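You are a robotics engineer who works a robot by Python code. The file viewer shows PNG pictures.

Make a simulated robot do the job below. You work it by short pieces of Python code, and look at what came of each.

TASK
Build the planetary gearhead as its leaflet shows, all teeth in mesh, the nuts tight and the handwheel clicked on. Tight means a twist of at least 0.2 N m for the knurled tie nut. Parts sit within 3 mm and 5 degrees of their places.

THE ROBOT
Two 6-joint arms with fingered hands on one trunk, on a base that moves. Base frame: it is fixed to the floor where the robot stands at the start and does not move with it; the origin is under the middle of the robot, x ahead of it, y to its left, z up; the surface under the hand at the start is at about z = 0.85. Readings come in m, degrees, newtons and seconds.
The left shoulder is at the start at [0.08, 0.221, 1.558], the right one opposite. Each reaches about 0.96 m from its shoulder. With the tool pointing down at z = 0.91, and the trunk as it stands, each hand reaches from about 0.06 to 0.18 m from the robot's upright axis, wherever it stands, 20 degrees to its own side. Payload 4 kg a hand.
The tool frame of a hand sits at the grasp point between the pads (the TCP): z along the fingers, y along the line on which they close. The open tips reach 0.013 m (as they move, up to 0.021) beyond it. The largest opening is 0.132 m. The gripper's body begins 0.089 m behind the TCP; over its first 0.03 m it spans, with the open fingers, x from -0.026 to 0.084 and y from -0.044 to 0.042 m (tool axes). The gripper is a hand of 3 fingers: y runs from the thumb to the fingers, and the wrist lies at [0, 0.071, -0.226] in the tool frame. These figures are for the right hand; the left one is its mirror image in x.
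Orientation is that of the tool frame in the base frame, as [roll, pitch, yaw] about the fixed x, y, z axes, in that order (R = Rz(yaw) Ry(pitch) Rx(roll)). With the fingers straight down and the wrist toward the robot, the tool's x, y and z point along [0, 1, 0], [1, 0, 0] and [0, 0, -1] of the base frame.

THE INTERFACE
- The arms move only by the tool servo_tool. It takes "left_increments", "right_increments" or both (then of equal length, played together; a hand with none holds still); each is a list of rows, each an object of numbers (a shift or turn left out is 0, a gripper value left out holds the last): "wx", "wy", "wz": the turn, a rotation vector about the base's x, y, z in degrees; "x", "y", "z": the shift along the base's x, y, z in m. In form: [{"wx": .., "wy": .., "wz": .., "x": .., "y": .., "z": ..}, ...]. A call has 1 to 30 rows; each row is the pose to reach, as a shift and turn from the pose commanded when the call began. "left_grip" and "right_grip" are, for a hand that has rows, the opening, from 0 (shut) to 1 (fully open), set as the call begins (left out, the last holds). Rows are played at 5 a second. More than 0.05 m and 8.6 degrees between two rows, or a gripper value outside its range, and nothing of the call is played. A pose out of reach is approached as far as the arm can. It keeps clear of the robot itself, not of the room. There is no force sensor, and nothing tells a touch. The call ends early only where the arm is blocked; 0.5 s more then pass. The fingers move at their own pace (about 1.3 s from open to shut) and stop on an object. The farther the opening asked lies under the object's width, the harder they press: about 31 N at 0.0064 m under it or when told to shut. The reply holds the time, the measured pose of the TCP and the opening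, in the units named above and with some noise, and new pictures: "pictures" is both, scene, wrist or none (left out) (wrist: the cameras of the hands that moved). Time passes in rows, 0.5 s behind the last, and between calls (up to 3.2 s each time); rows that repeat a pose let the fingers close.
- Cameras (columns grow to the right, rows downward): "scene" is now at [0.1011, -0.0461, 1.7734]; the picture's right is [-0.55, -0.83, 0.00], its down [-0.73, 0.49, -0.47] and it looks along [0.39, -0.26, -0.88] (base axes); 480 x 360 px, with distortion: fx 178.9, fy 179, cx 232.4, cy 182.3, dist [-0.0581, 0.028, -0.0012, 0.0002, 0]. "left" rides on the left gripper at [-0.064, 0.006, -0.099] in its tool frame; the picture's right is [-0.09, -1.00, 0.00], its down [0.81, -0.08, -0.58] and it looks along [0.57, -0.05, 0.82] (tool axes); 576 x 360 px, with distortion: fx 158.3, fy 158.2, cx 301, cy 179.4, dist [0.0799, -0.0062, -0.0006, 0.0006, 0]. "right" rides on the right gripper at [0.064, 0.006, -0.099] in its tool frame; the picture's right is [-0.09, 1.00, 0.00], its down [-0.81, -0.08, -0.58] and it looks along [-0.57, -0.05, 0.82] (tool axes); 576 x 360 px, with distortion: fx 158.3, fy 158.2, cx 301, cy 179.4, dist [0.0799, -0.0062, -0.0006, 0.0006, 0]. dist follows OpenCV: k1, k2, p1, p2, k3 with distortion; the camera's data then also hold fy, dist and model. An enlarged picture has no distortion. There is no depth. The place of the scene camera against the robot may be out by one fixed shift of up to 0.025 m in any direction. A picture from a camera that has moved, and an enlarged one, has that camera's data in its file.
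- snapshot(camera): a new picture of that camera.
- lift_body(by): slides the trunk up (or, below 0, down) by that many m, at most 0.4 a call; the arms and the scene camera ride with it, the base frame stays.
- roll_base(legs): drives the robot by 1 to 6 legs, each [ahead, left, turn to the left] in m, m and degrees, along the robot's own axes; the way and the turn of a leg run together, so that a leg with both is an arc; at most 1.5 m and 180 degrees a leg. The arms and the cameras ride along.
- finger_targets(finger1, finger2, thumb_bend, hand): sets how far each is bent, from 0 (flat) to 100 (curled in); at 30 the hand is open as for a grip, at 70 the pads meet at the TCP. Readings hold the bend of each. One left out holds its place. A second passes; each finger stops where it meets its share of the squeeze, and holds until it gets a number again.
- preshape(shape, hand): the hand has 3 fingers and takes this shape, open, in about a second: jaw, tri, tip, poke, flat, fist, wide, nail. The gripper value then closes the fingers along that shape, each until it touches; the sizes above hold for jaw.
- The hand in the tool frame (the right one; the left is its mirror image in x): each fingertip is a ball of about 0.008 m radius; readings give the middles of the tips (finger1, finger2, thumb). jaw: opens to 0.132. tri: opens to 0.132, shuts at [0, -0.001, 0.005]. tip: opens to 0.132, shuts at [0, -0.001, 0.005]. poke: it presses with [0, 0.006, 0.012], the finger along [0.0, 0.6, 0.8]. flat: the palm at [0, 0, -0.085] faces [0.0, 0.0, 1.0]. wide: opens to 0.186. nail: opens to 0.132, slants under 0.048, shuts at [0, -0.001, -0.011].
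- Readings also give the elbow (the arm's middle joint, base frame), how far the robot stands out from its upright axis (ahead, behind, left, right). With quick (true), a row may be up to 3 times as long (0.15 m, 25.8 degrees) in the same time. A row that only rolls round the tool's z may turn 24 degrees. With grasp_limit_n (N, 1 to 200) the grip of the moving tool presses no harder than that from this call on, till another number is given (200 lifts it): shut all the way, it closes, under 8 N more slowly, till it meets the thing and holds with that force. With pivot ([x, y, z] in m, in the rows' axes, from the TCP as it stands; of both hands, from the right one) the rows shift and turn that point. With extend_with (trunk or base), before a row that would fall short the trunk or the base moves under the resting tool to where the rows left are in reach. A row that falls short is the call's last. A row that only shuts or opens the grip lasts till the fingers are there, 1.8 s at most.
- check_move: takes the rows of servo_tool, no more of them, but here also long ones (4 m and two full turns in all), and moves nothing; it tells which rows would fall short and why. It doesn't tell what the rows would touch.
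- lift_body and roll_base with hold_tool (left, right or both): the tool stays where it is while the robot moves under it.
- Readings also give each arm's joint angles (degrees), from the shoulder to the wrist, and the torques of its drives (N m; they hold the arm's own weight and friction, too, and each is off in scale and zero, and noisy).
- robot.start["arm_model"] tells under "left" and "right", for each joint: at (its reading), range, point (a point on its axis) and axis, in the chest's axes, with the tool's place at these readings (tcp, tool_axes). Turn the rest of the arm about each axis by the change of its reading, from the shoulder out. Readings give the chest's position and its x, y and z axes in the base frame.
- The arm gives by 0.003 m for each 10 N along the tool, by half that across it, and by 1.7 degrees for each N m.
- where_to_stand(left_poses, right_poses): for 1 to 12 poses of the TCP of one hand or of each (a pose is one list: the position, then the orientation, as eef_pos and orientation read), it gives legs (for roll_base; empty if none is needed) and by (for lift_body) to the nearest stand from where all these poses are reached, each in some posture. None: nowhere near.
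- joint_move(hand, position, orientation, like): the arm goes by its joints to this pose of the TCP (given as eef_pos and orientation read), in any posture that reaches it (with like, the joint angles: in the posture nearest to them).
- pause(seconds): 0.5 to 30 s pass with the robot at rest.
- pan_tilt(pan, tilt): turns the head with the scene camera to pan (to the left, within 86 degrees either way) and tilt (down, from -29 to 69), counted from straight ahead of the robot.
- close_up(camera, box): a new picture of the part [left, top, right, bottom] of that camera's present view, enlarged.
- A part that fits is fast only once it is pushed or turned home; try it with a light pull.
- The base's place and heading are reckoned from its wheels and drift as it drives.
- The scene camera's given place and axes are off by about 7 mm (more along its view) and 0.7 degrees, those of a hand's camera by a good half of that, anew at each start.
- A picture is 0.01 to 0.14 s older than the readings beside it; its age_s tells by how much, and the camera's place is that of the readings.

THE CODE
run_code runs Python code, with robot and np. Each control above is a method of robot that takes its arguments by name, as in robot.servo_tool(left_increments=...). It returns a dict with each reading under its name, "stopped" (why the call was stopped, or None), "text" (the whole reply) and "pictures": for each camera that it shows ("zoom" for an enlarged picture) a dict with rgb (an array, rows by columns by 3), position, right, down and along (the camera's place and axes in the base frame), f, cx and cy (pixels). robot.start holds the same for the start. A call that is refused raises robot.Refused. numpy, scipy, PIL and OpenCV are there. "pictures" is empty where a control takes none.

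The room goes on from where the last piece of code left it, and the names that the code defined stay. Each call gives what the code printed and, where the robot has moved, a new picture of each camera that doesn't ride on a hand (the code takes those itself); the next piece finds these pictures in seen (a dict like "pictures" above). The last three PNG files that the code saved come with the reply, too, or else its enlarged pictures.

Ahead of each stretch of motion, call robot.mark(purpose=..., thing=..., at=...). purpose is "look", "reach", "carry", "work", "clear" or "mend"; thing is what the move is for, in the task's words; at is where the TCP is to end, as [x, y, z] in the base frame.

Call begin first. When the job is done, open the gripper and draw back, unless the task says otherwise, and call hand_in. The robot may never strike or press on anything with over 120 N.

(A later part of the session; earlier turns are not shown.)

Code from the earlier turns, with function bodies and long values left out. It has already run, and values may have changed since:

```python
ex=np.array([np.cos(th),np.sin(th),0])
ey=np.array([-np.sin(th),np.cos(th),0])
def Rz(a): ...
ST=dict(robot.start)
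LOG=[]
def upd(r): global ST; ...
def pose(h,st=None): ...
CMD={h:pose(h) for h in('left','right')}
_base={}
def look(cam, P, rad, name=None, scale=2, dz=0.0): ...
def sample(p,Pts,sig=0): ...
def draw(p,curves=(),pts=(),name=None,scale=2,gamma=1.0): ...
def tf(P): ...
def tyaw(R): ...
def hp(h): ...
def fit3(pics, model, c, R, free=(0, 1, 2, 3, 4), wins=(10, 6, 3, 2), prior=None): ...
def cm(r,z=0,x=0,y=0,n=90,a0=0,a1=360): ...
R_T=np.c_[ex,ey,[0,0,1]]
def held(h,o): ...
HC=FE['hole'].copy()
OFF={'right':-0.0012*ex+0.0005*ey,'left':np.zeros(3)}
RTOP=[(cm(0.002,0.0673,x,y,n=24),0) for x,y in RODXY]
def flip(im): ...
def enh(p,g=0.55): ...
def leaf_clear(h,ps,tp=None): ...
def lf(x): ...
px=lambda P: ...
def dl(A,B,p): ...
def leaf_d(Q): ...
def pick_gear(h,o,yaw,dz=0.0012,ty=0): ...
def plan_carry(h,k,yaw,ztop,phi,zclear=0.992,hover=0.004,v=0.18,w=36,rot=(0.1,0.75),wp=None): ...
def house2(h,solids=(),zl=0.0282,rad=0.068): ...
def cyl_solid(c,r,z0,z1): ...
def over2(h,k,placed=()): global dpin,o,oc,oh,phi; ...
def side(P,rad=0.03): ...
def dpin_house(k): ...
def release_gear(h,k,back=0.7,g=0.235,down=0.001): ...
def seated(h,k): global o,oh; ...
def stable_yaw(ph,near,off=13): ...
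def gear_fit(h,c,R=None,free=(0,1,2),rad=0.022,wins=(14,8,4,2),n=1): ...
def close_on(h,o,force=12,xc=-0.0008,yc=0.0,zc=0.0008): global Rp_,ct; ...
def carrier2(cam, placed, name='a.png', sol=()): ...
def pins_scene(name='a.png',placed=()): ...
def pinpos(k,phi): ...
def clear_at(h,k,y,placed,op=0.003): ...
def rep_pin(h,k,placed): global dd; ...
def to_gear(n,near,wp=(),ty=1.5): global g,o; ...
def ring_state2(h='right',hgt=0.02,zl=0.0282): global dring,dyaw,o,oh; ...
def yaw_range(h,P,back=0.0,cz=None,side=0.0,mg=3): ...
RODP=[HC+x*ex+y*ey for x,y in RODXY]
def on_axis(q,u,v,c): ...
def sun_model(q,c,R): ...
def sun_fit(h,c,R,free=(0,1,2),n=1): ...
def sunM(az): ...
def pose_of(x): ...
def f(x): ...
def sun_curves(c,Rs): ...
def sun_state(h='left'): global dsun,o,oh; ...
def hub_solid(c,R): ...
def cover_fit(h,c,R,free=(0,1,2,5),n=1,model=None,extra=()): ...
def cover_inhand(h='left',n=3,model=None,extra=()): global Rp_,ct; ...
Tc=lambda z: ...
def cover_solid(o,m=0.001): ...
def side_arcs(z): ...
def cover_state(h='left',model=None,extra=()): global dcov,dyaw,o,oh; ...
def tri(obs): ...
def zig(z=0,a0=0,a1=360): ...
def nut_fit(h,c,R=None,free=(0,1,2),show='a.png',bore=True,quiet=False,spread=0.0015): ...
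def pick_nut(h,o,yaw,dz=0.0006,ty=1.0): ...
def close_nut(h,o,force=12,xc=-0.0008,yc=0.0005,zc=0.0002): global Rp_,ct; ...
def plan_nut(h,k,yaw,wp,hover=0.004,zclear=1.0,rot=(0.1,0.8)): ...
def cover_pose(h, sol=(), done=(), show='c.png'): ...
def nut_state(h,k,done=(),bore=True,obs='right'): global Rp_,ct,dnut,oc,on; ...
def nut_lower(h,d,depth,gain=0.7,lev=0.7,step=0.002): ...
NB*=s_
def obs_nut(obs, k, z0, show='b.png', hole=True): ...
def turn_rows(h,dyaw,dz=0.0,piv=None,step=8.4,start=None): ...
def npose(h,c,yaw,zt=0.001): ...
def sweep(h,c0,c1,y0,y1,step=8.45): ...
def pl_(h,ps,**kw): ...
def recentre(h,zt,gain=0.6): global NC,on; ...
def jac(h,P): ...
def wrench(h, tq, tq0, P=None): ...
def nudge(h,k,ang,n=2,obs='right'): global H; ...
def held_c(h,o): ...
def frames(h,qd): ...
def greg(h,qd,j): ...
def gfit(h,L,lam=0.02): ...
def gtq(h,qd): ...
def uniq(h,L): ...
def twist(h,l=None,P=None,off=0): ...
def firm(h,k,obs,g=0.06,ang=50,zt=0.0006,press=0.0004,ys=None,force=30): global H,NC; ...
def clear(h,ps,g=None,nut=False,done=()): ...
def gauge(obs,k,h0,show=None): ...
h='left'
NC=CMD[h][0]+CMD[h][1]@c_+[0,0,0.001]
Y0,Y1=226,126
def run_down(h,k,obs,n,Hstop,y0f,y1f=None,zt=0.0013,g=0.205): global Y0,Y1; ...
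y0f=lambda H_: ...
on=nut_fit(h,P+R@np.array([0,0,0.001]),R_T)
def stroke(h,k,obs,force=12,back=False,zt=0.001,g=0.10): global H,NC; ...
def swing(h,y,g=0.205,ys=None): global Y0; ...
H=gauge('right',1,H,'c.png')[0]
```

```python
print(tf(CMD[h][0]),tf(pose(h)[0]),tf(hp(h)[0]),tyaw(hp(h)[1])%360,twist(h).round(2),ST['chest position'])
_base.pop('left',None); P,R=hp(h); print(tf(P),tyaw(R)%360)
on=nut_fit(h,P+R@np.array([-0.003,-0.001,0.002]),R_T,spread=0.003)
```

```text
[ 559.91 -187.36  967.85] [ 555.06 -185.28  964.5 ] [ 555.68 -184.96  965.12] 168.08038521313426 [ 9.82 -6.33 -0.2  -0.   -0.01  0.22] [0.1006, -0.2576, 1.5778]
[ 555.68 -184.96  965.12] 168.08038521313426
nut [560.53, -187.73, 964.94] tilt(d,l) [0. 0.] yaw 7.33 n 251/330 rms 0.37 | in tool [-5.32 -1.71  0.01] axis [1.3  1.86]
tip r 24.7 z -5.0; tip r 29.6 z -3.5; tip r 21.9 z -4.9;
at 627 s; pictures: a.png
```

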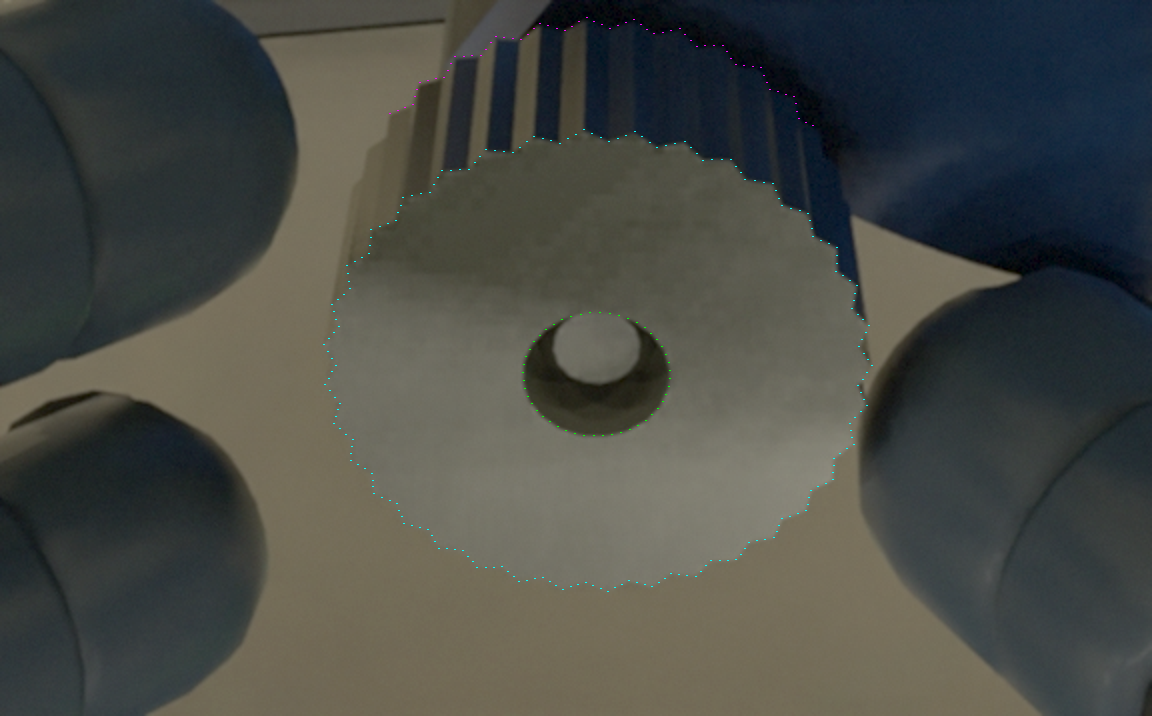

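```python
def hop(h,c0,c1,y0,y1,up=0.003,step=8.45):
    ps=sweep(h,c0,c1,y0,y1,step); n=len(ps); z=np.full(n,up); z[-1]=0; z[-2]=up*0.3; z[0]=up
    return [(p+[0,0,dz],R) for (p,R),dz in zip(ps,z)]
robot.mark(purpose='mend',thing='free the thumb nail from the cover rim, for the knurled tie nut',at=CMD[h][0].tolist())
print(tf(NC))
up=np.array([0,0,0.003])
ps=[npose(h,NC,161),npose(h,NC+up*0.5,155),npose(h,NC+up,155)]+hop(h,NC,NC,155,196)
pl_(h,ps); print(tf(CMD[h][0]),tf(hp(h)[0]),twist(h).round(2))
P,R=hp(h); on=nut_fit(h,P+R@np.array([0,0,0.0015]),R_T,spread=0.003); print(gauge('right',1,H,'b.png'))
```

```text
[ 559.9  -187.32  966.85]
[ 559.92 -187.35  967.85] [ 559.66 -187.29  967.7 ] [ 0.14  0.44 -0.48  0.   -0.01  0.09]
nut [560.13, -188.1, 965.91] tilt(d,l) [0. 0.] yaw -2.49 n 270/330 rms 0.41 | in tool [-0.26 -0.96  1.76] axis [0.88 1.68]
tip r 25.8 z -3.3; tip r 26.2 z -2.1; tip r 22.0 z -3.2; 
(np.float64(0.01387149980108604), 39, 15)
at 629 s; pictures: scene, a.png, b.png
```

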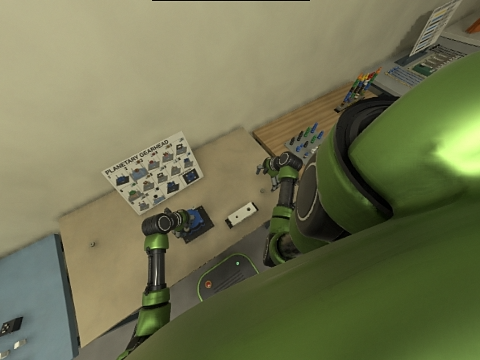

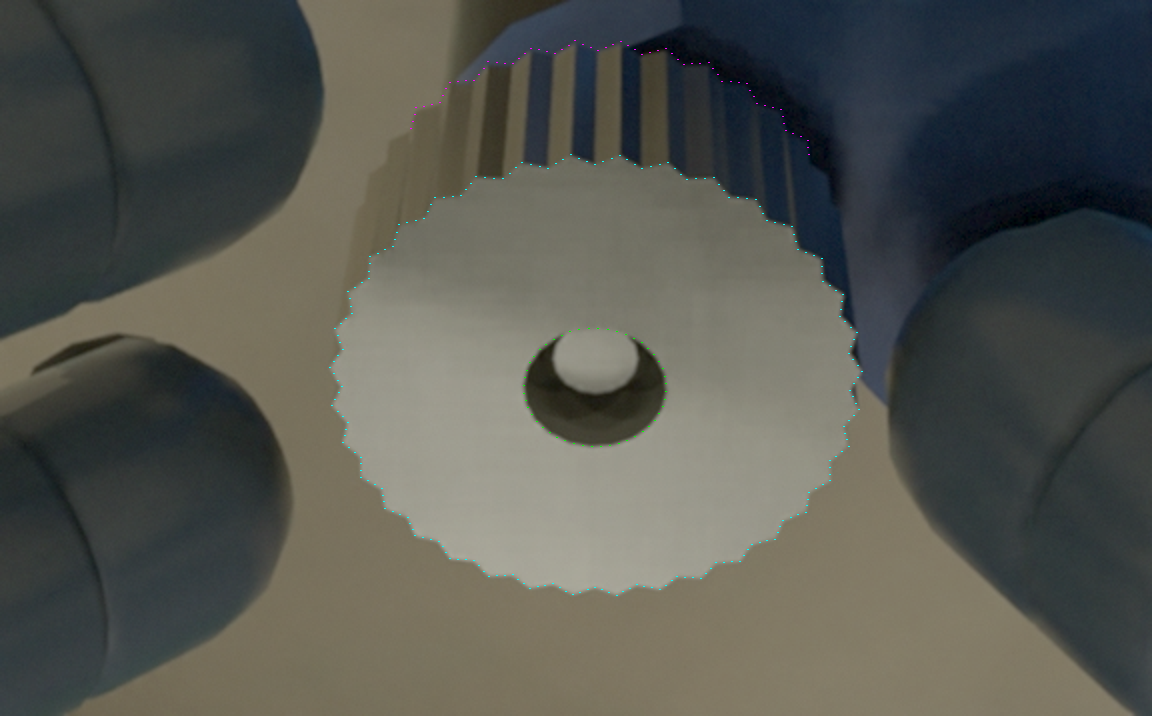

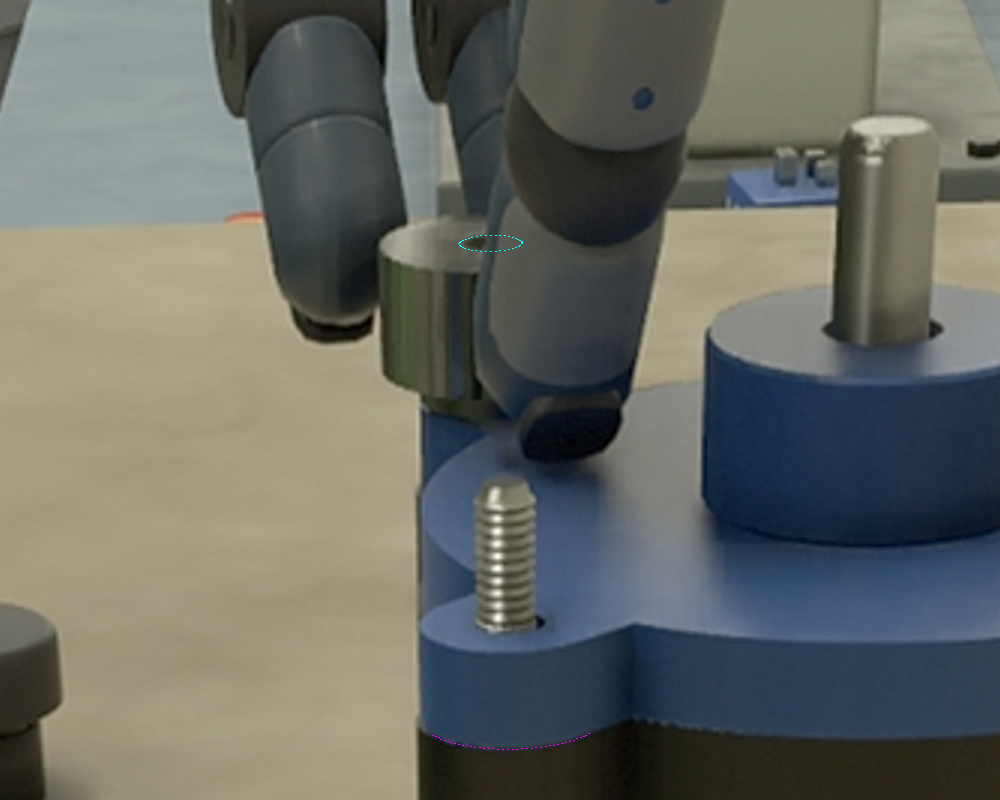

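```python
def tighten(h,k,obs,ya,yb,g=0.06,zt=0.001,force=30,gain=0.7):
    global NC,H
    c_=recentre(h,zt,gain=gain); ph0=on['ph']; n=int(np.ceil(abs(ya-yb)/8.45))
    ps=[npose(h,NC,ya)]*3+[npose(h,NC,ya+(yb-ya)*t) for t in np.arange(1,n+1)/n]
    pl_(h,ps,grip=g,grasp_limit_n=force); w=twist(h)
    P,R=hp(h); o_=nut_fit(h,P+R@np.array([0,0,0.0005]),R_T); gg=gauge(obs,k,H,'b.png')
    print('start',(c_*1e3).round(1),'H',round(gg[0]*1e3,2),gg[1:],'turned (mod 10) %.1f'%((ph0-o_['ph'])%10),'wrench',w.round(2),'yaw lag %.2f'%((tyaw(R)-tyaw(CMD[h][1])+180)%360-180),ST[h+'_fingertips'],ST[h+'_joint torques'])
robot.mark(purpose='work',thing='knurled tie nut (second): tighten',at=CMD[h][0].tolist())
tighten(h,1,'right',196,148)
```

```text
nut [558.92, -188.4, 965.29] tilt(d,l) [0. 0.] yaw 0.02 n 134/174 rms 0.41 | in tool [-1.74  1.92 -0.39] axis [1.09 1.64]
tip r 14.8 z -4.0; tip r 14.9 z -3.2; tip r 13.9 z -3.3; 
start [-0.2 -1.   1.8] H 15.99 (38, 14) turned (mod 10) 7.5 wrench [ 6.92  0.63  4.01 -0.   -0.01 -0.2 ] yaw lag 0.51 [[-0.012, 0.0125, 0.0037], [0.0123, 0.0066, 0.0032], [0.0002, -0.0119, 0.0026]] [1.53, 12.14, 0.59, 8.47, -0.4, 0.84, -0.42]
at 633 s; pictures: scene, a.png, b.png
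```

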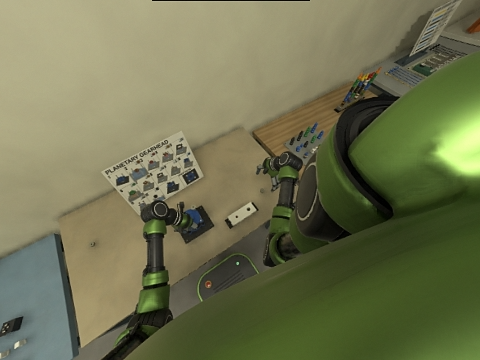

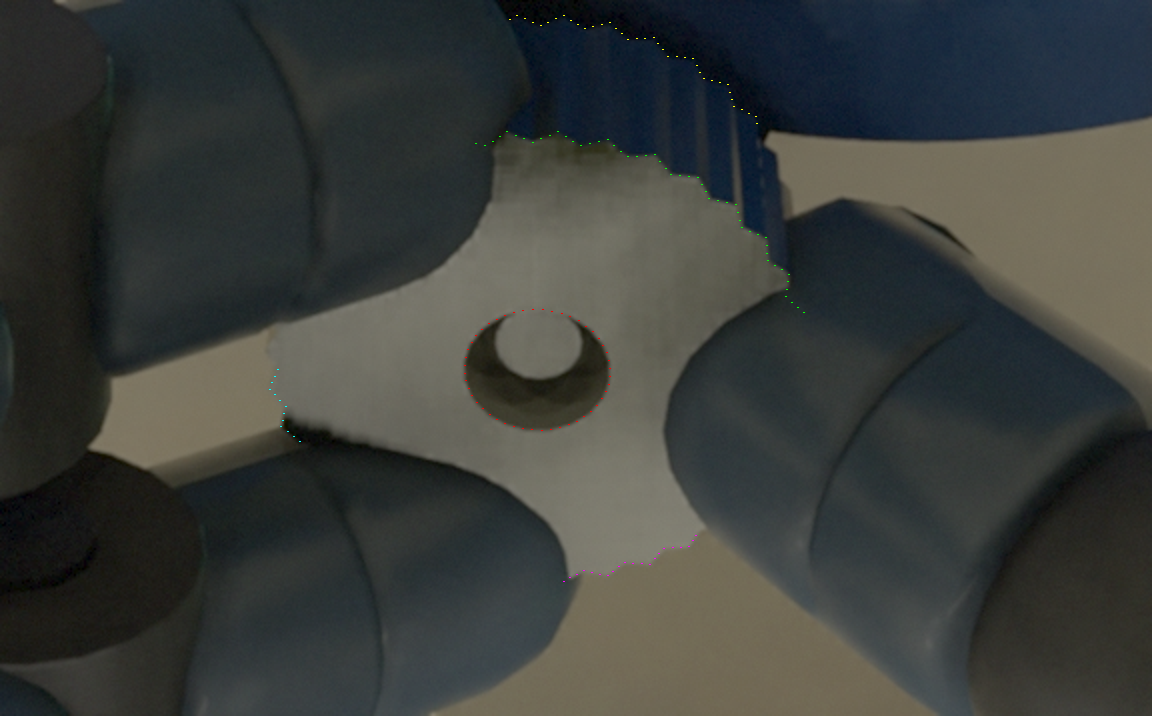

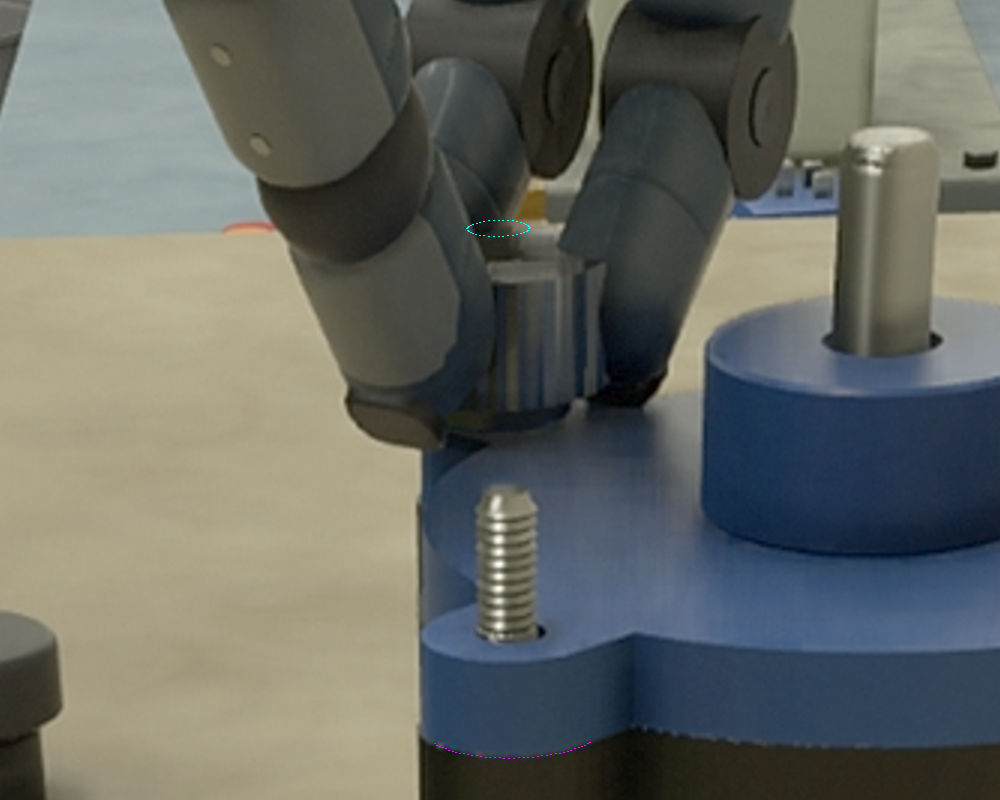

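```python
l=ST; qd=l[h+'_joint angles']; c,A=np.array(l['chest position']),np.array(l['chest axes']); Pc=A@(np.array(l[h+'_eef_pos'])-c)
J=np.array([np.r_[A.T@np.cross(a,Pc-p),A.T@a] for p,a,_ in frames(h,qd)]); print(qd); print(J.round(3)); print((np.array(l[h+'_joint torques'])-gtq(h,qd)).round(3))
J6=np.delete(J,2,0); sg=np.array([0.35,0.45,0.25,0.05,0.07,0.025]); pr=np.array([8,8,10,0.04,0.04,2.0]); M=np.r_[J6/sg[:,None],np.diag(1/pr)]; print(np.sqrt(np.diag(np.linalg.inv(M.T@M))).round(3))
for l in LOG:
    if l['time']>400: print(l['time'],round(tyaw(pose('left',l)[1])%360,1),(np.array(l[h+'_joint torques'])-gtq(h,l[h+'_joint angles'])).round(2),twist('left',l).round(2),l['left_opening'])
```

```text
[-23.7, -2.7, 0.0, 97.4, 38.4, -99.4, 87.3]
[[ 0.286  0.217  0.    -0.002  0.     1.   ]
 [ 0.452 -0.416  0.354 -0.676 -0.737 -0.001]
 [ 0.     0.     0.     0.     0.     0.   ]
 [ 0.175 -0.161  0.333 -0.676 -0.737 -0.001]
 [-0.157 -0.164  0.063 -0.734  0.674 -0.083]
 [ 0.148 -0.161 -0.005 -0.569 -0.543  0.618]
 [-0.057  0.072  0.     0.486  0.384  0.785]]
[ 1.59   3.583 -0.01   2.763 -0.942  0.81  -0.515]
[0.283 0.325 0.653 0.039 0.04  0.038]
402.5 117.0 [ 1.4   2.14 -0.01  0.43 -0.86  0.39 -0.07] [ 4.39  0.62  0.1   0.01 -0.   -0.11] 0.0182
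406.8 223.0 [ 0.3   1.21  0.06 -0.25 -0.13 -0.13  0.07] [0.08 0.73 0.58 0.01 0.01 0.12] 0.0297
411.2 116.8 [ 1.57  2.28 -0.03  0.59 -0.55  0.6  -0.15] [ 3.92 -0.69 -0.01 -0.    0.01 -0.05] 0.0178
415.5 223.1 [ 0.31  1.07 -0.02 -0.18 -0.09 -0.14  0.03] [-0.03  0.74  0.69  0.01  0.01  0.06] 0.0274
419.9 116.6 [ 1.46  1.84  0.03  0.27 -0.95  0.48 -0.09] [ 4.7   0.49 -0.8   0.01 -0.   -0.12] 0.0172
424.2 222.9 [-0.44  0.2   0.09  0.57 -0.11  0.02  0.08] [-0.03  0.55  1.45  0.01 -0.01  0.13] 0.029
428.6 117.1 [ 0.37  1.52 -0.02  0.27 -0.4   0.12 -0.18] [ 2.21  0.15  0.38  0.01 -0.   -0.22] 0.0186
432.8 223.0 [-0.33  0.17  0.    0.46 -0.12  0.01  0.07] [ 0.04  0.56  1.2   0.01 -0.01  0.12] 0.0292
437.1 116.9 [ 0.61  2.09  0.05  0.33 -0.52  0.48 -0.16] [ 3.32 -0.6  -0.35  0.01 -0.   -0.1 ] 0.0174
439.7 150.9 [-0.18 -0.52 -0.1  -0.48 -0.02 -0.01  0.07] [-0.32 -0.01 -1.12  0.   -0.    0.06] 0.0281
441.6 117.3 [ 0.72 -0.38  0.   -0.05 -0.55 -0.59  0.16] [ 0.74  3.15  1.52  0.01 -0.   -0.16] 0.0138
442.6 112.3 [ 1.6  -0.53 -0.02 -0.1  -1.09 -1.14  0.33] [ 1.67  6.15  3.09  0.01 -0.01 -0.3 ] 0.013
443.3 109.0 [ 1.66 -0.13  0.04 -0.05 -1.02 -1.11  0.35] [ 1.61  5.92  3.49  0.01 -0.   -0.26] 0.0129
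446.4 159.0 [-0.26 -0.65 -0.01  0.25 -0.15 -0.01  0.07] [ 0.16  0.56  0.07  0.01 -0.01  0.06] 0.0282
449.3 117.9 [-0.57  5.09 -0.02  1.84  0.07  1.23 -0.81] [ 4.19 -5.19  0.88  0.01 -0.   -0.37] 0.0156
455.2 225.1 [ 0.16 -1.    0.1  -0.14 -0.02  0.03 -0.02] [ 0.09 -0.12 -0.98 -0.   -0.01 -0.01] 0.0331
456.6 226.0 [ 0.3   0.15  0.04  0.08  0.06  0.07 -0.03] [ 0.39 -0.05 -0.06 -0.   -0.    0.01] 0.0385
458.1 226.0 [-0.28 -0.02 -0.06  0.11 -0.16  0.06  0.05] [-0.32  0.66  0.17  0.01  0.    0.07] 0.0189
461.9 226.0 [-0.35 -0.07 -0.03 -0.15  0.03  0.04  0.05] [-0.02 -0.4  -0.56  0.   -0.    0.05] 0.0189
463.5 226.0 [ 0.03  0.99  0.01 -0.01  0.    0.05 -0.03] [ 0.28 -0.32  0.07  0.01  0.01 -0.03] 0.0189
464.5 226.0 [-0.1  -1.56  0.22 -1.3  -0.3  -0.32 -0.04] [ 0.27  1.17 -2.84  0.   -0.01  0.05] 0.0192
467.6 128.0 [ 0.4   0.92 -0.11 -0.6  -0.62  0.54 -0.21] [ 3.23 -0.56 -3.43  0.01 -0.   -0.1 ] 0.0196
471.6 226.2 [-0.34  0.81  0.07  0.25 -0.12 -0.11  0.07] [-0.15  0.84  1.35  0.01 -0.    0.11] 0.0258
475.8 126.0 [ 0.33  3.11  0.04  1.05 -0.23  0.56 -0.28] [ 3.31 -1.3   1.51  0.01  0.   -0.11] 0.0164
480.1 226.4 [-0.45 -0.19  0.03  0.31 -0.12  0.03  0.06] [ 0.1   0.44  0.71  0.   -0.01  0.11] 0.0276
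483.9 126.3 [ 0.66  0.77 -0.05  0.17 -0.58 -0.13  0.05] [ 2.03  1.89  0.81  0.01 -0.   -0.09] 0.0153
488.2 226.2 [ 0.37  0.68  0.07 -0.08  0.01 -0.13 -0.01] [-0.26  0.41  0.48  0.    0.01 -0.03] 0.0249
491.9 126.4 [-0.09  1.69 -0.04  0.42 -0.22  0.21 -0.16] [ 1.85 -0.32  0.65  0.01 -0.   -0.12] 0.0144
496.1 226.3 [-0.22  0.23  0.01  0.34 -0.13 -0.1   0.07] [-0.19  0.99  1.4   0.01 -0.    0.12] 0.0244
500.3 126.4 [ 0.16  0.01 -0.02 -0.71 -0.44  0.17 -0.09] [ 1.58  0.24 -2.63  0.01 -0.   -0.09] 0.0141
504.2 210.3 [-0.22  0.2  -0.06 -0.47  0.    0.02 -0.02] [ 0.18 -0.54 -1.32  0.    0.   -0.02] 0.0253
508.0 126.3 [ 0.49  2.35 -0.01  0.51 -0.52  0.58 -0.22] [ 3.79 -0.7  -0.32  0.01 -0.   -0.09] 0.0147
512.1 210.4 [-0.43  0.08 -0.02 -0.14 -0.1   0.03  0.04] [ 0.21  0.04 -0.42  0.01 -0.01  0.07] 0.0254
515.9 126.0 [ 0.52  0.69  0.1   0.41 -0.66  0.09 -0.01] [ 2.75  1.37  0.27  0.01 -0.01 -0.09] 0.0156
519.9 210.4 [ 0.6   0.15 -0.04 -0.4   0.   -0.14 -0.01] [-0.17  0.29 -0.43 -0.    0.01 -0.04] 0.0257
523.7 126.3 [ 0.61  2.01  0.02  0.32 -0.66  0.44 -0.17] [ 3.82  0.08 -0.48  0.01 -0.   -0.11] 0.0168
527.4 210.0 [-0.36 -0.86  0.01  0.02 -0.14  0.02  0.06] [ 0.13  0.46 -0.25  0.   -0.01  0.1 ] 0.0259
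531.2 126.3 [ 0.61  3.14 -0.08  0.71 -0.58  0.96 -0.37] [ 5.13 -1.84 -1.01  0.01 -0.   -0.11] 0.0176
534.8 210.3 [-0.32 -0.92 -0.05 -0.12 -0.12  0.02  0.07] [ 0.09  0.31 -0.62  0.   -0.01  0.11] 0.0267
538.8 126.2 [ 0.55  0.97  0.11  0.11 -0.62 -0.    0.01] [ 2.4   1.51  0.26  0.01 -0.   -0.09] 0.0164
542.5 210.0 [ 0.    0.02 -0.03  0.04 -0.14 -0.15  0.07] [-0.17  1.13  0.77  0.01 -0.    0.08] 0.0264
546.2 126.3 [-0.08  1.05  0.06  0.19 -0.22  0.21 -0.01] [ 1.35 -0.1   0.1   0.01 -0.    0.03] 0.0159
550.0 210.2 [-0.27 -1.31  0.   -0.96 -0.19 -0.23  0.03] [-0.18  0.75 -2.16  0.   -0.01  0.03] 0.026
556.6 126.1 [ 0.52  0.8   0.01  0.19 -0.59 -0.06 -0.  ] [ 2.21  1.62  0.49  0.01 -0.   -0.12] 0.0123
560.4 210.2 [-0.05 -0.98  0.05 -0.05 -0.12  0.03  0.06] [ 0.17  0.34 -0.49 -0.   -0.01  0.11] 0.0282
564.0 126.4 [-0.42  1.09  0.    0.11  0.02  0.23 -0.19] [ 0.8  -1.08 -0.3   0.01 -0.   -0.1 ] 0.0182
567.6 210.2 [-0.42 -0.8   0.02  0.12 -0.12  0.04  0.07] [ 0.1   0.39 -0.04  0.   -0.01  0.11] 0.0273
571.3 126.2 [ 0.41  0.41 -0.17  0.21 -0.57 -0.12  0.04] [ 1.87  1.77  0.54  0.01 -0.01 -0.11] 0.0113
574.9 202.2 [-0.2  -0.82 -0.02 -0.04 -0.13  0.05  0.06] [ 0.19  0.29 -0.49 -0.   -0.01  0.1 ] 0.0275
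578.1 126.0 [ 0.61 -0.63  0.12 -0.81 -0.78 -0.13  0.08] [ 1.86  2.17 -2.24  0.01 -0.   -0.09] 0.0174
581.6 202.2 [ 0.22 -0.54  0.03 -0.78 -0.05 -0.18  0.07] [-0.38  0.33 -1.47  0.    0.01  0.04] 0.0274
588.2 126.2 [ 0.42  1.01  0.01  0.36 -0.6   0.    0.01] [ 2.42  1.48  0.74  0.01 -0.01 -0.09] 0.0109
591.8 202.2 [-0.34 -0.96  0.06 -0.   -0.15  0.05  0.06] [ 0.19  0.36 -0.47  0.   -0.01  0.11] 0.0285
595.2 126.4 [ 0.3   0.63  0.1  -0.04 -0.6  -0.03  0.01] [ 2.1   1.49 -0.21  0.01 -0.   -0.11] 0.0168
605.1 202.2 [-0.32 -1.43  0.14 -0.88 -0.18 -0.1   0.08] [-0.05  0.33 -2.4   0.   -0.01  0.1 ] 0.0268
614.9 126.1 [ 0.29  3.33  0.1   1.08 -0.32  0.77 -0.34] [ 4.05 -1.81  0.76  0.01 -0.   -0.1 ] 0.0092
618.6 200.3 [-0.18 -1.32 -0.07 -0.61 -0.18 -0.05  0.02] [ 0.14  0.34 -1.87 -0.   -0.01  0.04] 0.0273
622.6 126.5 [ 0.61 -0.33  0.01 -0.74 -0.68 -0.28 -0.07] [ 1.66  2.16 -1.61  0.    0.   -0.28] 0.0165
625.4 168.1 [ 1.49  6.69 -0.02  2.77 -0.54  2.67 -0.9 ] [ 9.82 -6.33 -0.2  -0.   -0.01  0.22] 0.0281
629.5 196.3 [-0.31 -0.97 -0.07 -0.02 -0.15  0.03  0.06] [ 0.14  0.44 -0.48  0.   -0.01  0.09] 0.0281
632.6 148.6 [ 1.59  3.58 -0.01  2.76 -0.94  0.81 -0.51] [ 6.92  0.63  4.01 -0.   -0.01 -0.2 ] 0.0132
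at 633 s; pictures: none, as the robot has not moved
```

```python
def nphase(h,guess=None):
    P,R=hp(h); g=np.array([0,0,0.0]) if guess is None else guess
    o=nut_fit(h,P+R@g,R_T,quiet=True,spread=0.002); return o,held(h,o)[0],tyaw(R)%360
def nudge(h,ang,shift=(0,0,0),g=None,**kw):
    global gq
    o0,gq,y0=nphase(h,gq); P,R=CMD[h]; c=NC; sh=np.array(shift,float)
    ps=[(c+Rz(np.radians(-ang*t))@(P-c)+sh*t,Rz(np.radians(-ang*t))@R) for t in (0.5,1)]
    if g is not None: kw['grip']=g
    pl_(h,ps,**kw); w=twist(h); o1,gq,y1=nphase(h,gq)
    print('hand %.1f -> %.1f, nut turned %.1f'%(y0,y1,(o0['ph']-o1['ph']+1)%10-1),'n',o0['n'],o1['n'],'in tool',(gq*1e3).round(1),'wrench',w.round(2),(np.array(ST[h+'_fingertips'])[:,1]*1e3).round(1))
gq=np.array([-0.0017,0.0019,-0.0004])
nudge(h,7.5,shift=(-0.001,0,-0.0006)); gauge('right',1,0.0137,'b.png')
```

```text
hand 148.5 -> 140.9, nut turned 6.4 n 134 136 in tool [-3.   2.4  0.6] wrench [ 8.17 -2.66  0.66  0.01 -0.   -0.18] [ 14.8   4.6 -11.4]
at 634 s; pictures: scene, a.png, b.png
```

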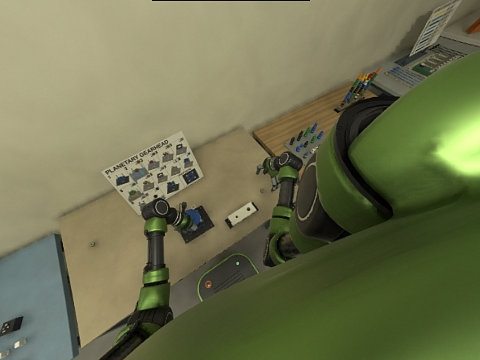

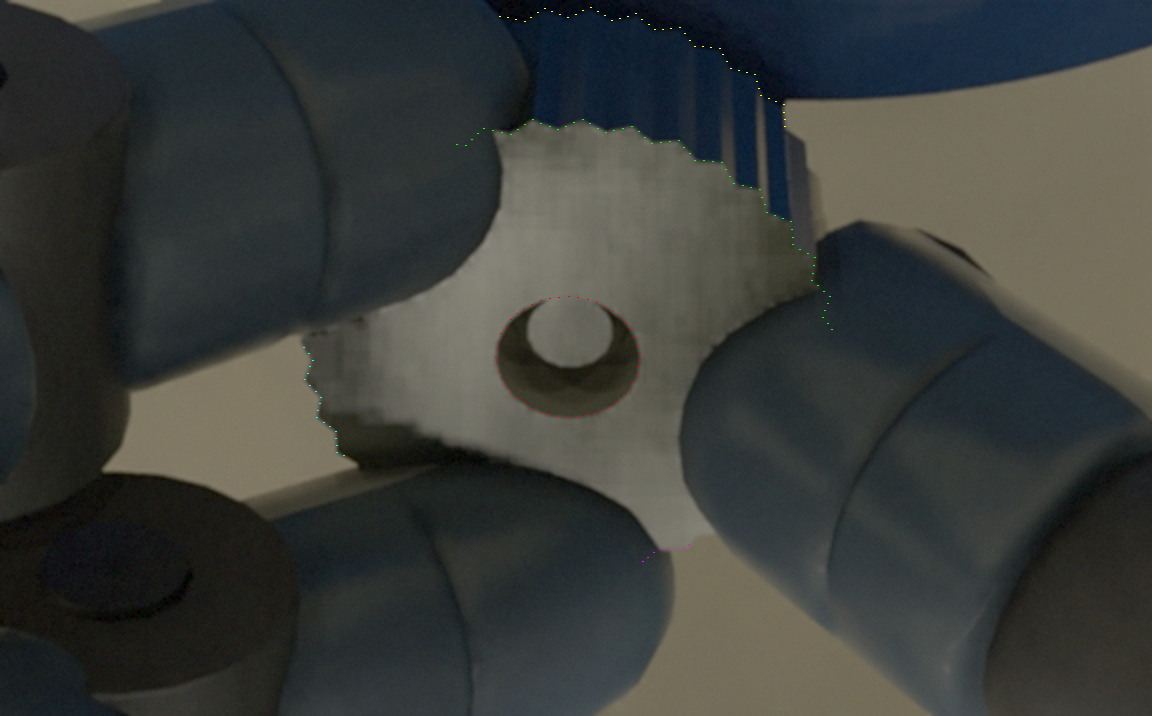

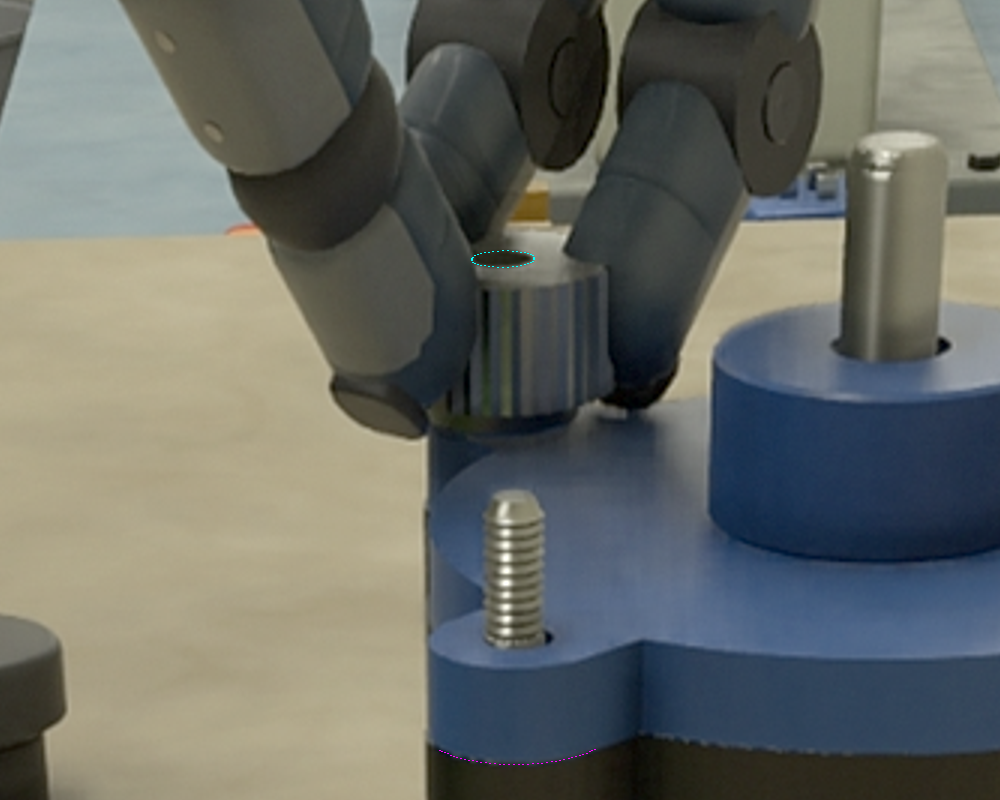

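```python
H=0.0137
pl_(h,[CMD[h]]*2+hop(h,NC,NC,140.5,198),grip=0.21,grasp_limit_n=30)
c_=recentre(h,0.001,gain=0.7); print((c_*1e3).round(1),'ph',on['ph'],twist(h).round(2),gauge('right',1,H,'b.png'))
```

```text
[0.6 0.8 1.3] ph 6.77215289301649 [ 0.12  0.36 -0.43  0.   -0.02  0.09] (np.float64(0.0138668741766792), 37, 30)
at 637 s; pictures: scene, a.png, b.png
```

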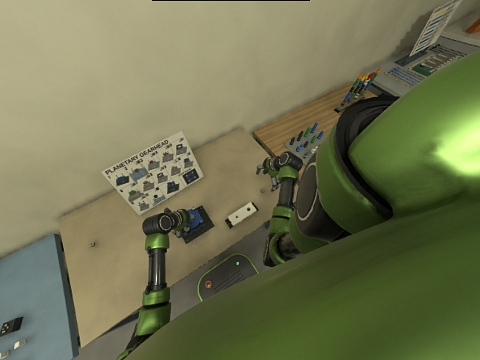

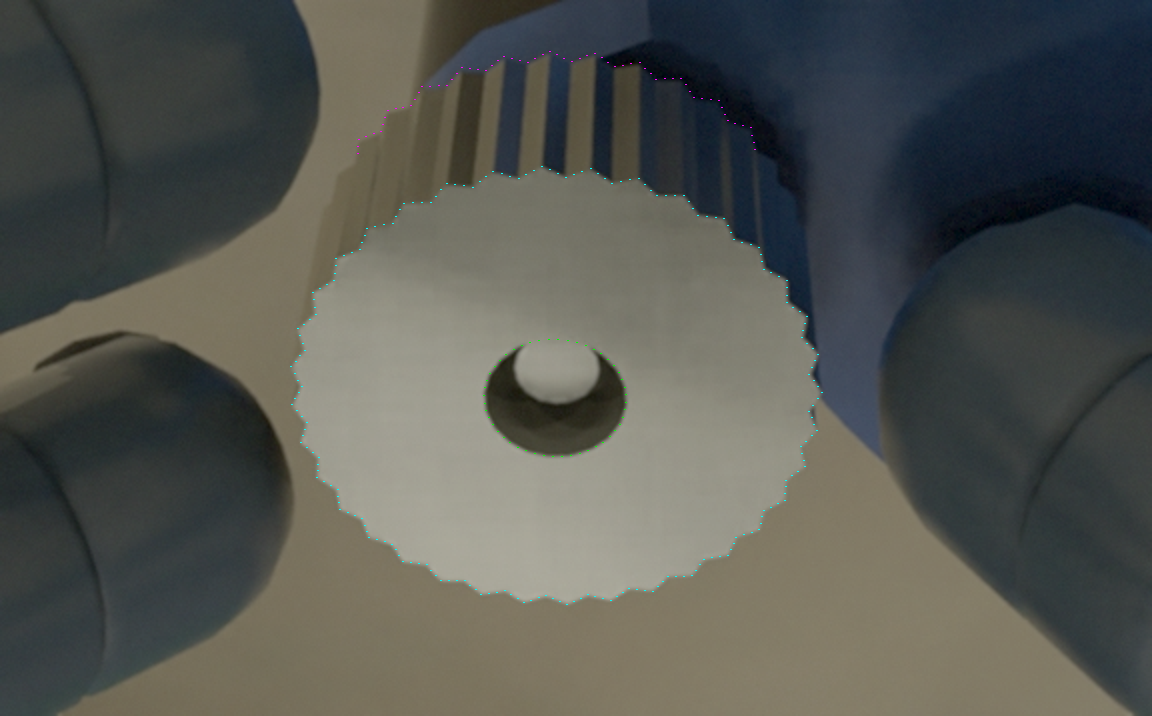

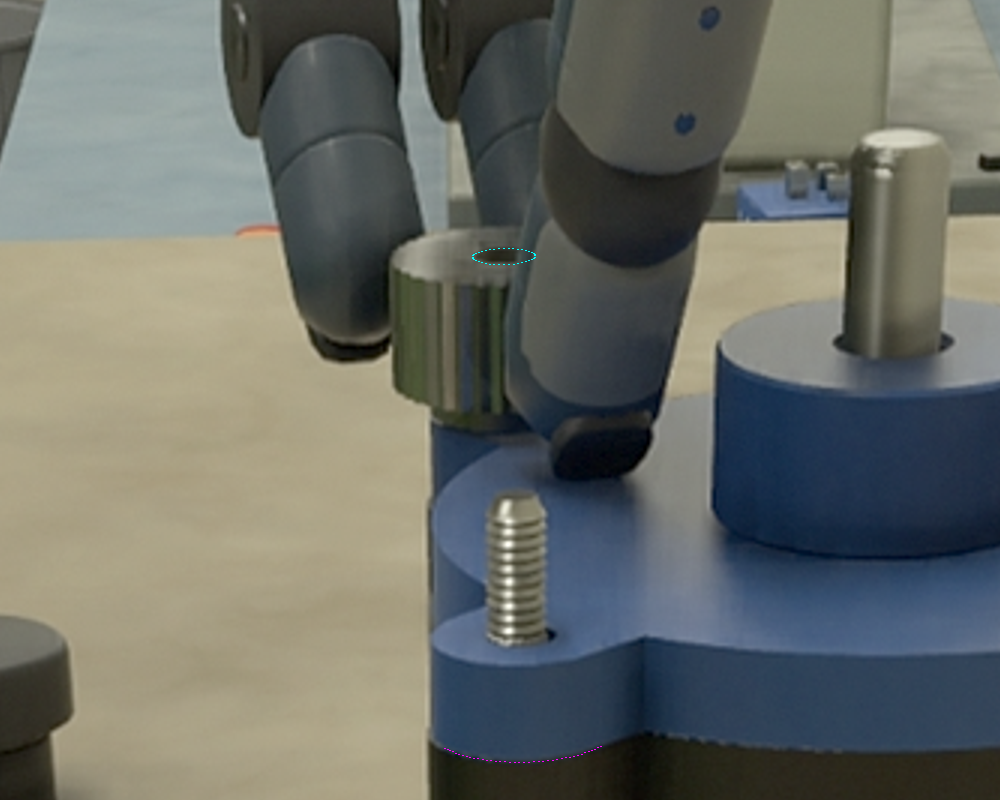

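```python
upd(robot.finger_targets(hand='left',finger1=69,finger2=67.5,thumb_bend=68))
gq=np.array([0.0005,0.0005,0.001]); o1,gq,y1=nphase(h,gq); print('ph',o1['ph'],o1['n'],(gq*1e3).round(1),y1,ST['left_bend'],ST['left_fingertips'],twist(h).round(2))
```

```text
ph 1.6148895455032257 124 [2.3 1.2 0.9] 198.13125522354312 [70.0, 67.0, 66.0] [[-0.012, 0.0097, 0.0029], [0.0115, 0.0146, 0.0056], [-0.0005, -0.0129, 0.0027]] [-4.87  2.66  2.23  0.01 -0.01  0.12]
at 638 s; pictures: scene, a.png
```

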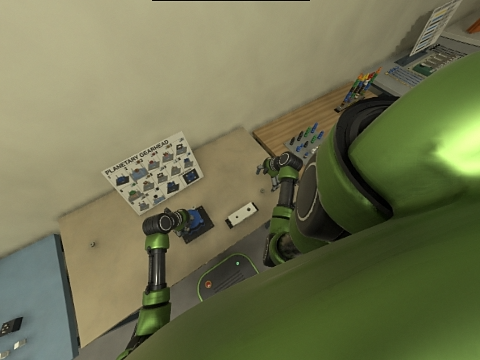

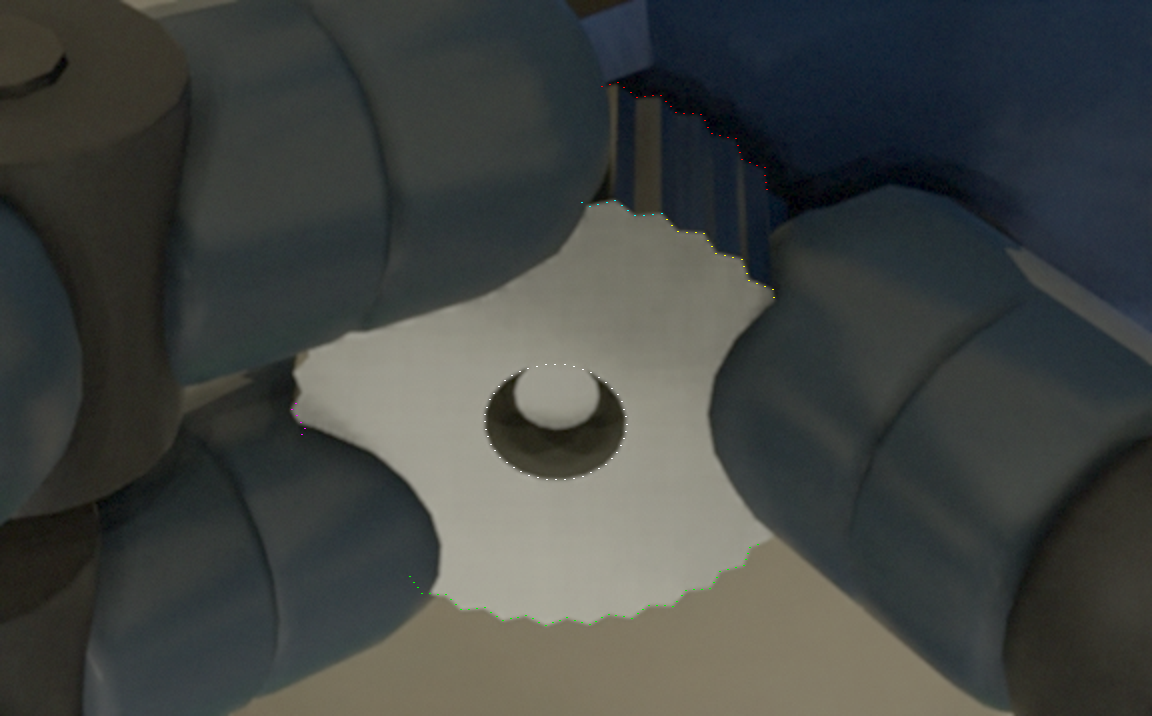

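```python
def turn_to(h,ya,yb,step=8.45):
    n=int(np.ceil(abs(ya-yb)/step)); return [npose(h,NC,ya+(yb-ya)*t) for t in np.arange(1,n+1)/n]
ph0=o1['ph']; pl_(h,turn_to(h,198,156)); w=twist(h); o1,gq,y1=nphase(h,gq*0.3)
print('turned mod 10 %.1f'%((ph0-o1['ph'])%10),o1['n'],(gq*1e3).round(1),y1,ST['left_bend'],ST['left_fingertips'],w.round(2)); print(gauge('right',1,H,'b.png'))
```

```text
turned mod 10 9.0 128 [2.  2.  3.5] 156.21972335080915 [69.0, 65.0, 70.0] [[-0.0122, 0.0091, 0.0061], [0.0117, 0.0145, 0.0063], [-0.0003, -0.0114, 0.0061]] [-0.59  4.   -3.85 -0.01  0.   -0.09]
(np.float64(0.01566770343161583), 40, 16)
at 640 s; pictures: scene, a.png, b.png
```

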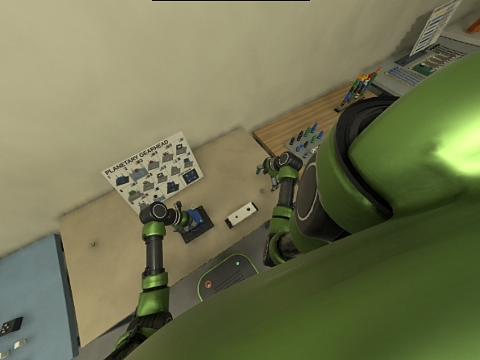

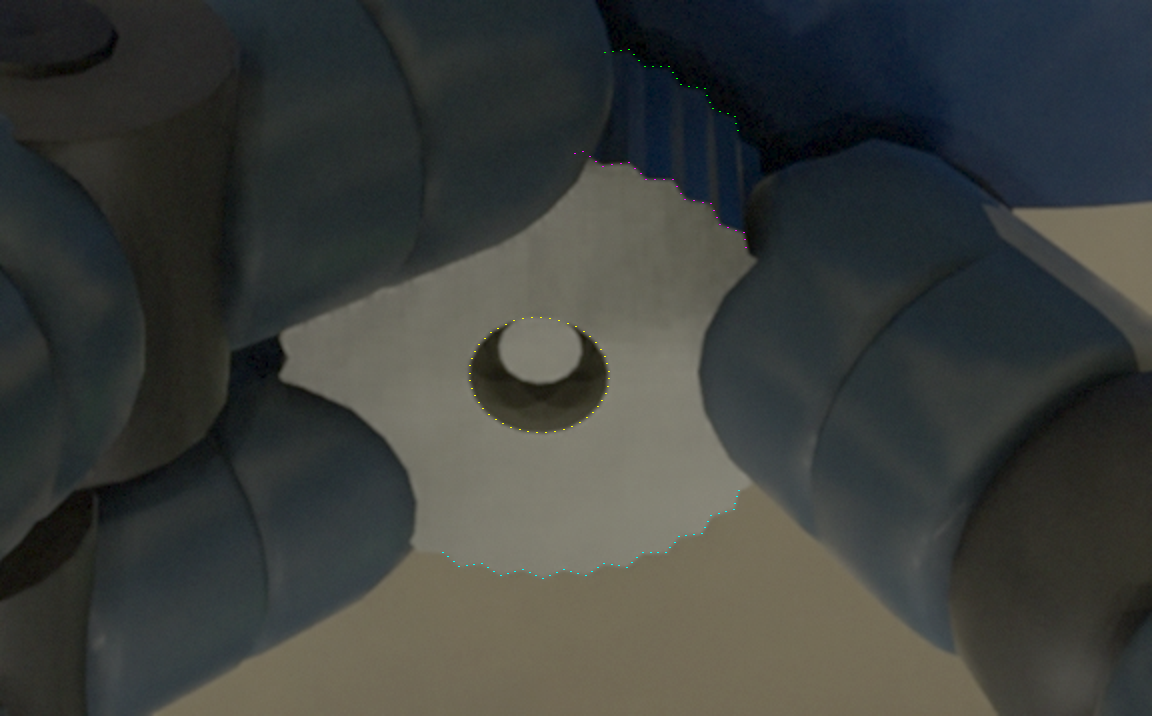

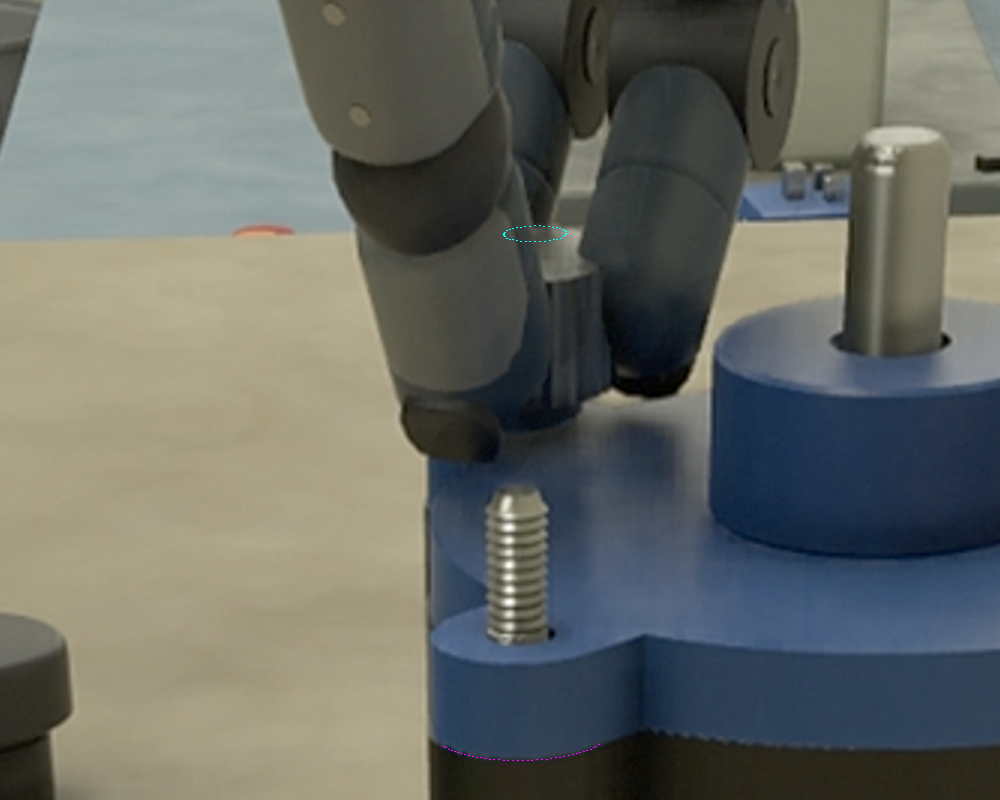

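```python
ph0=o1['ph']; pl_(h,turn_to(h,156,127)); w=twist(h); o1,gq,y1=nphase(h,gq)
print('turned mod 10 %.1f'%((ph0-o1['ph'])%10),o1['n'],(gq*1e3).round(1),y1,ST['left_bend'],ST['left_fingertips'],w.round(2)); print(gauge('right',1,H,'b.png'))
def heights(obs,guess):
    # tops of rods and nuts in one picture of the observer
    q=look(obs,HC+[0,0,0.066],0.06); qq=enh(q,0.7); out={}; cur=[]
    v=q['position']-HC; a=np.degrees(np.arctan2(v@ey,v@ex)); Rv=Rz(np.radians(a))@R_T
    for k,(kind,z0) in guess.items():
        c=RODP[k]+OFF[obs]+[0,0,z0]; r=NB if kind=='nut' else RTR; s=1 if kind=='nut' else -1
        def sc(z,y):
            C=c+[0,0,z]+y*Rv[:,1]; f=lambda r_:sample(q,C+cm(r_,n=24)@Rv.T).sum(-1); return s*(np.median(f(r*1.45)-f(r*0.65))+0.3*np.mean(f(r*1.15)-f(r*0.88)))
        b=max((sc(z,y),z,y) for z in np.arange(-0.004,0.0041,0.0001) for y in np.arange(-0.004,0.0041,0.00025))
        f=fit3([qq],[(cm(r,n=40),0)],c+[0,0,b[1]]+b[2]*Rv[:,1],Rv,free=(2,),wins=(2,2)); out[k]=(round((f['c'][2]-HC[2])*1e3,2),round(b[2]*1e3,2),f['n']); cur+=f['curves']
    flip(draw(qq,cur,scale=3)).save('c.png'); return out
RTR=np.linalg.norm(RTOP[0][0][0,:2]-RTOP[0][0][:,:2].mean(0)); print(RTR)
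print(heights('right',{0:('rod',0.0668),2:('rod',0.0668),1:('nut',0.070),3:('nut',0.070)}))
```

```text
turned mod 10 7.3 150 [ 0.7  0.3 -0.5] 127.25577401938 [69.0, 67.0, 66.0] [[-0.012, 0.0112, 0.005], [0.0124, 0.0129, 0.0053], [0.0001, -0.0145, 0.0026]] [ 2.07  2.89  0.22 -0.01 -0.    0.08]
(np.float64(0.013897809792115967), 39, 36)
0.001999999999999995
{0: (np.float64(66.39), np.float64(2.5), 27), 2: (np.float64(66.37), np.float64(2.5), 38), 1: (np.float64(68.65), np.float64(2.75), 37), 3: (np.float64(68.9), np.float64(2.25), 38)}
at 642 s; pictures: scene, a.png, b.png, c.png
```

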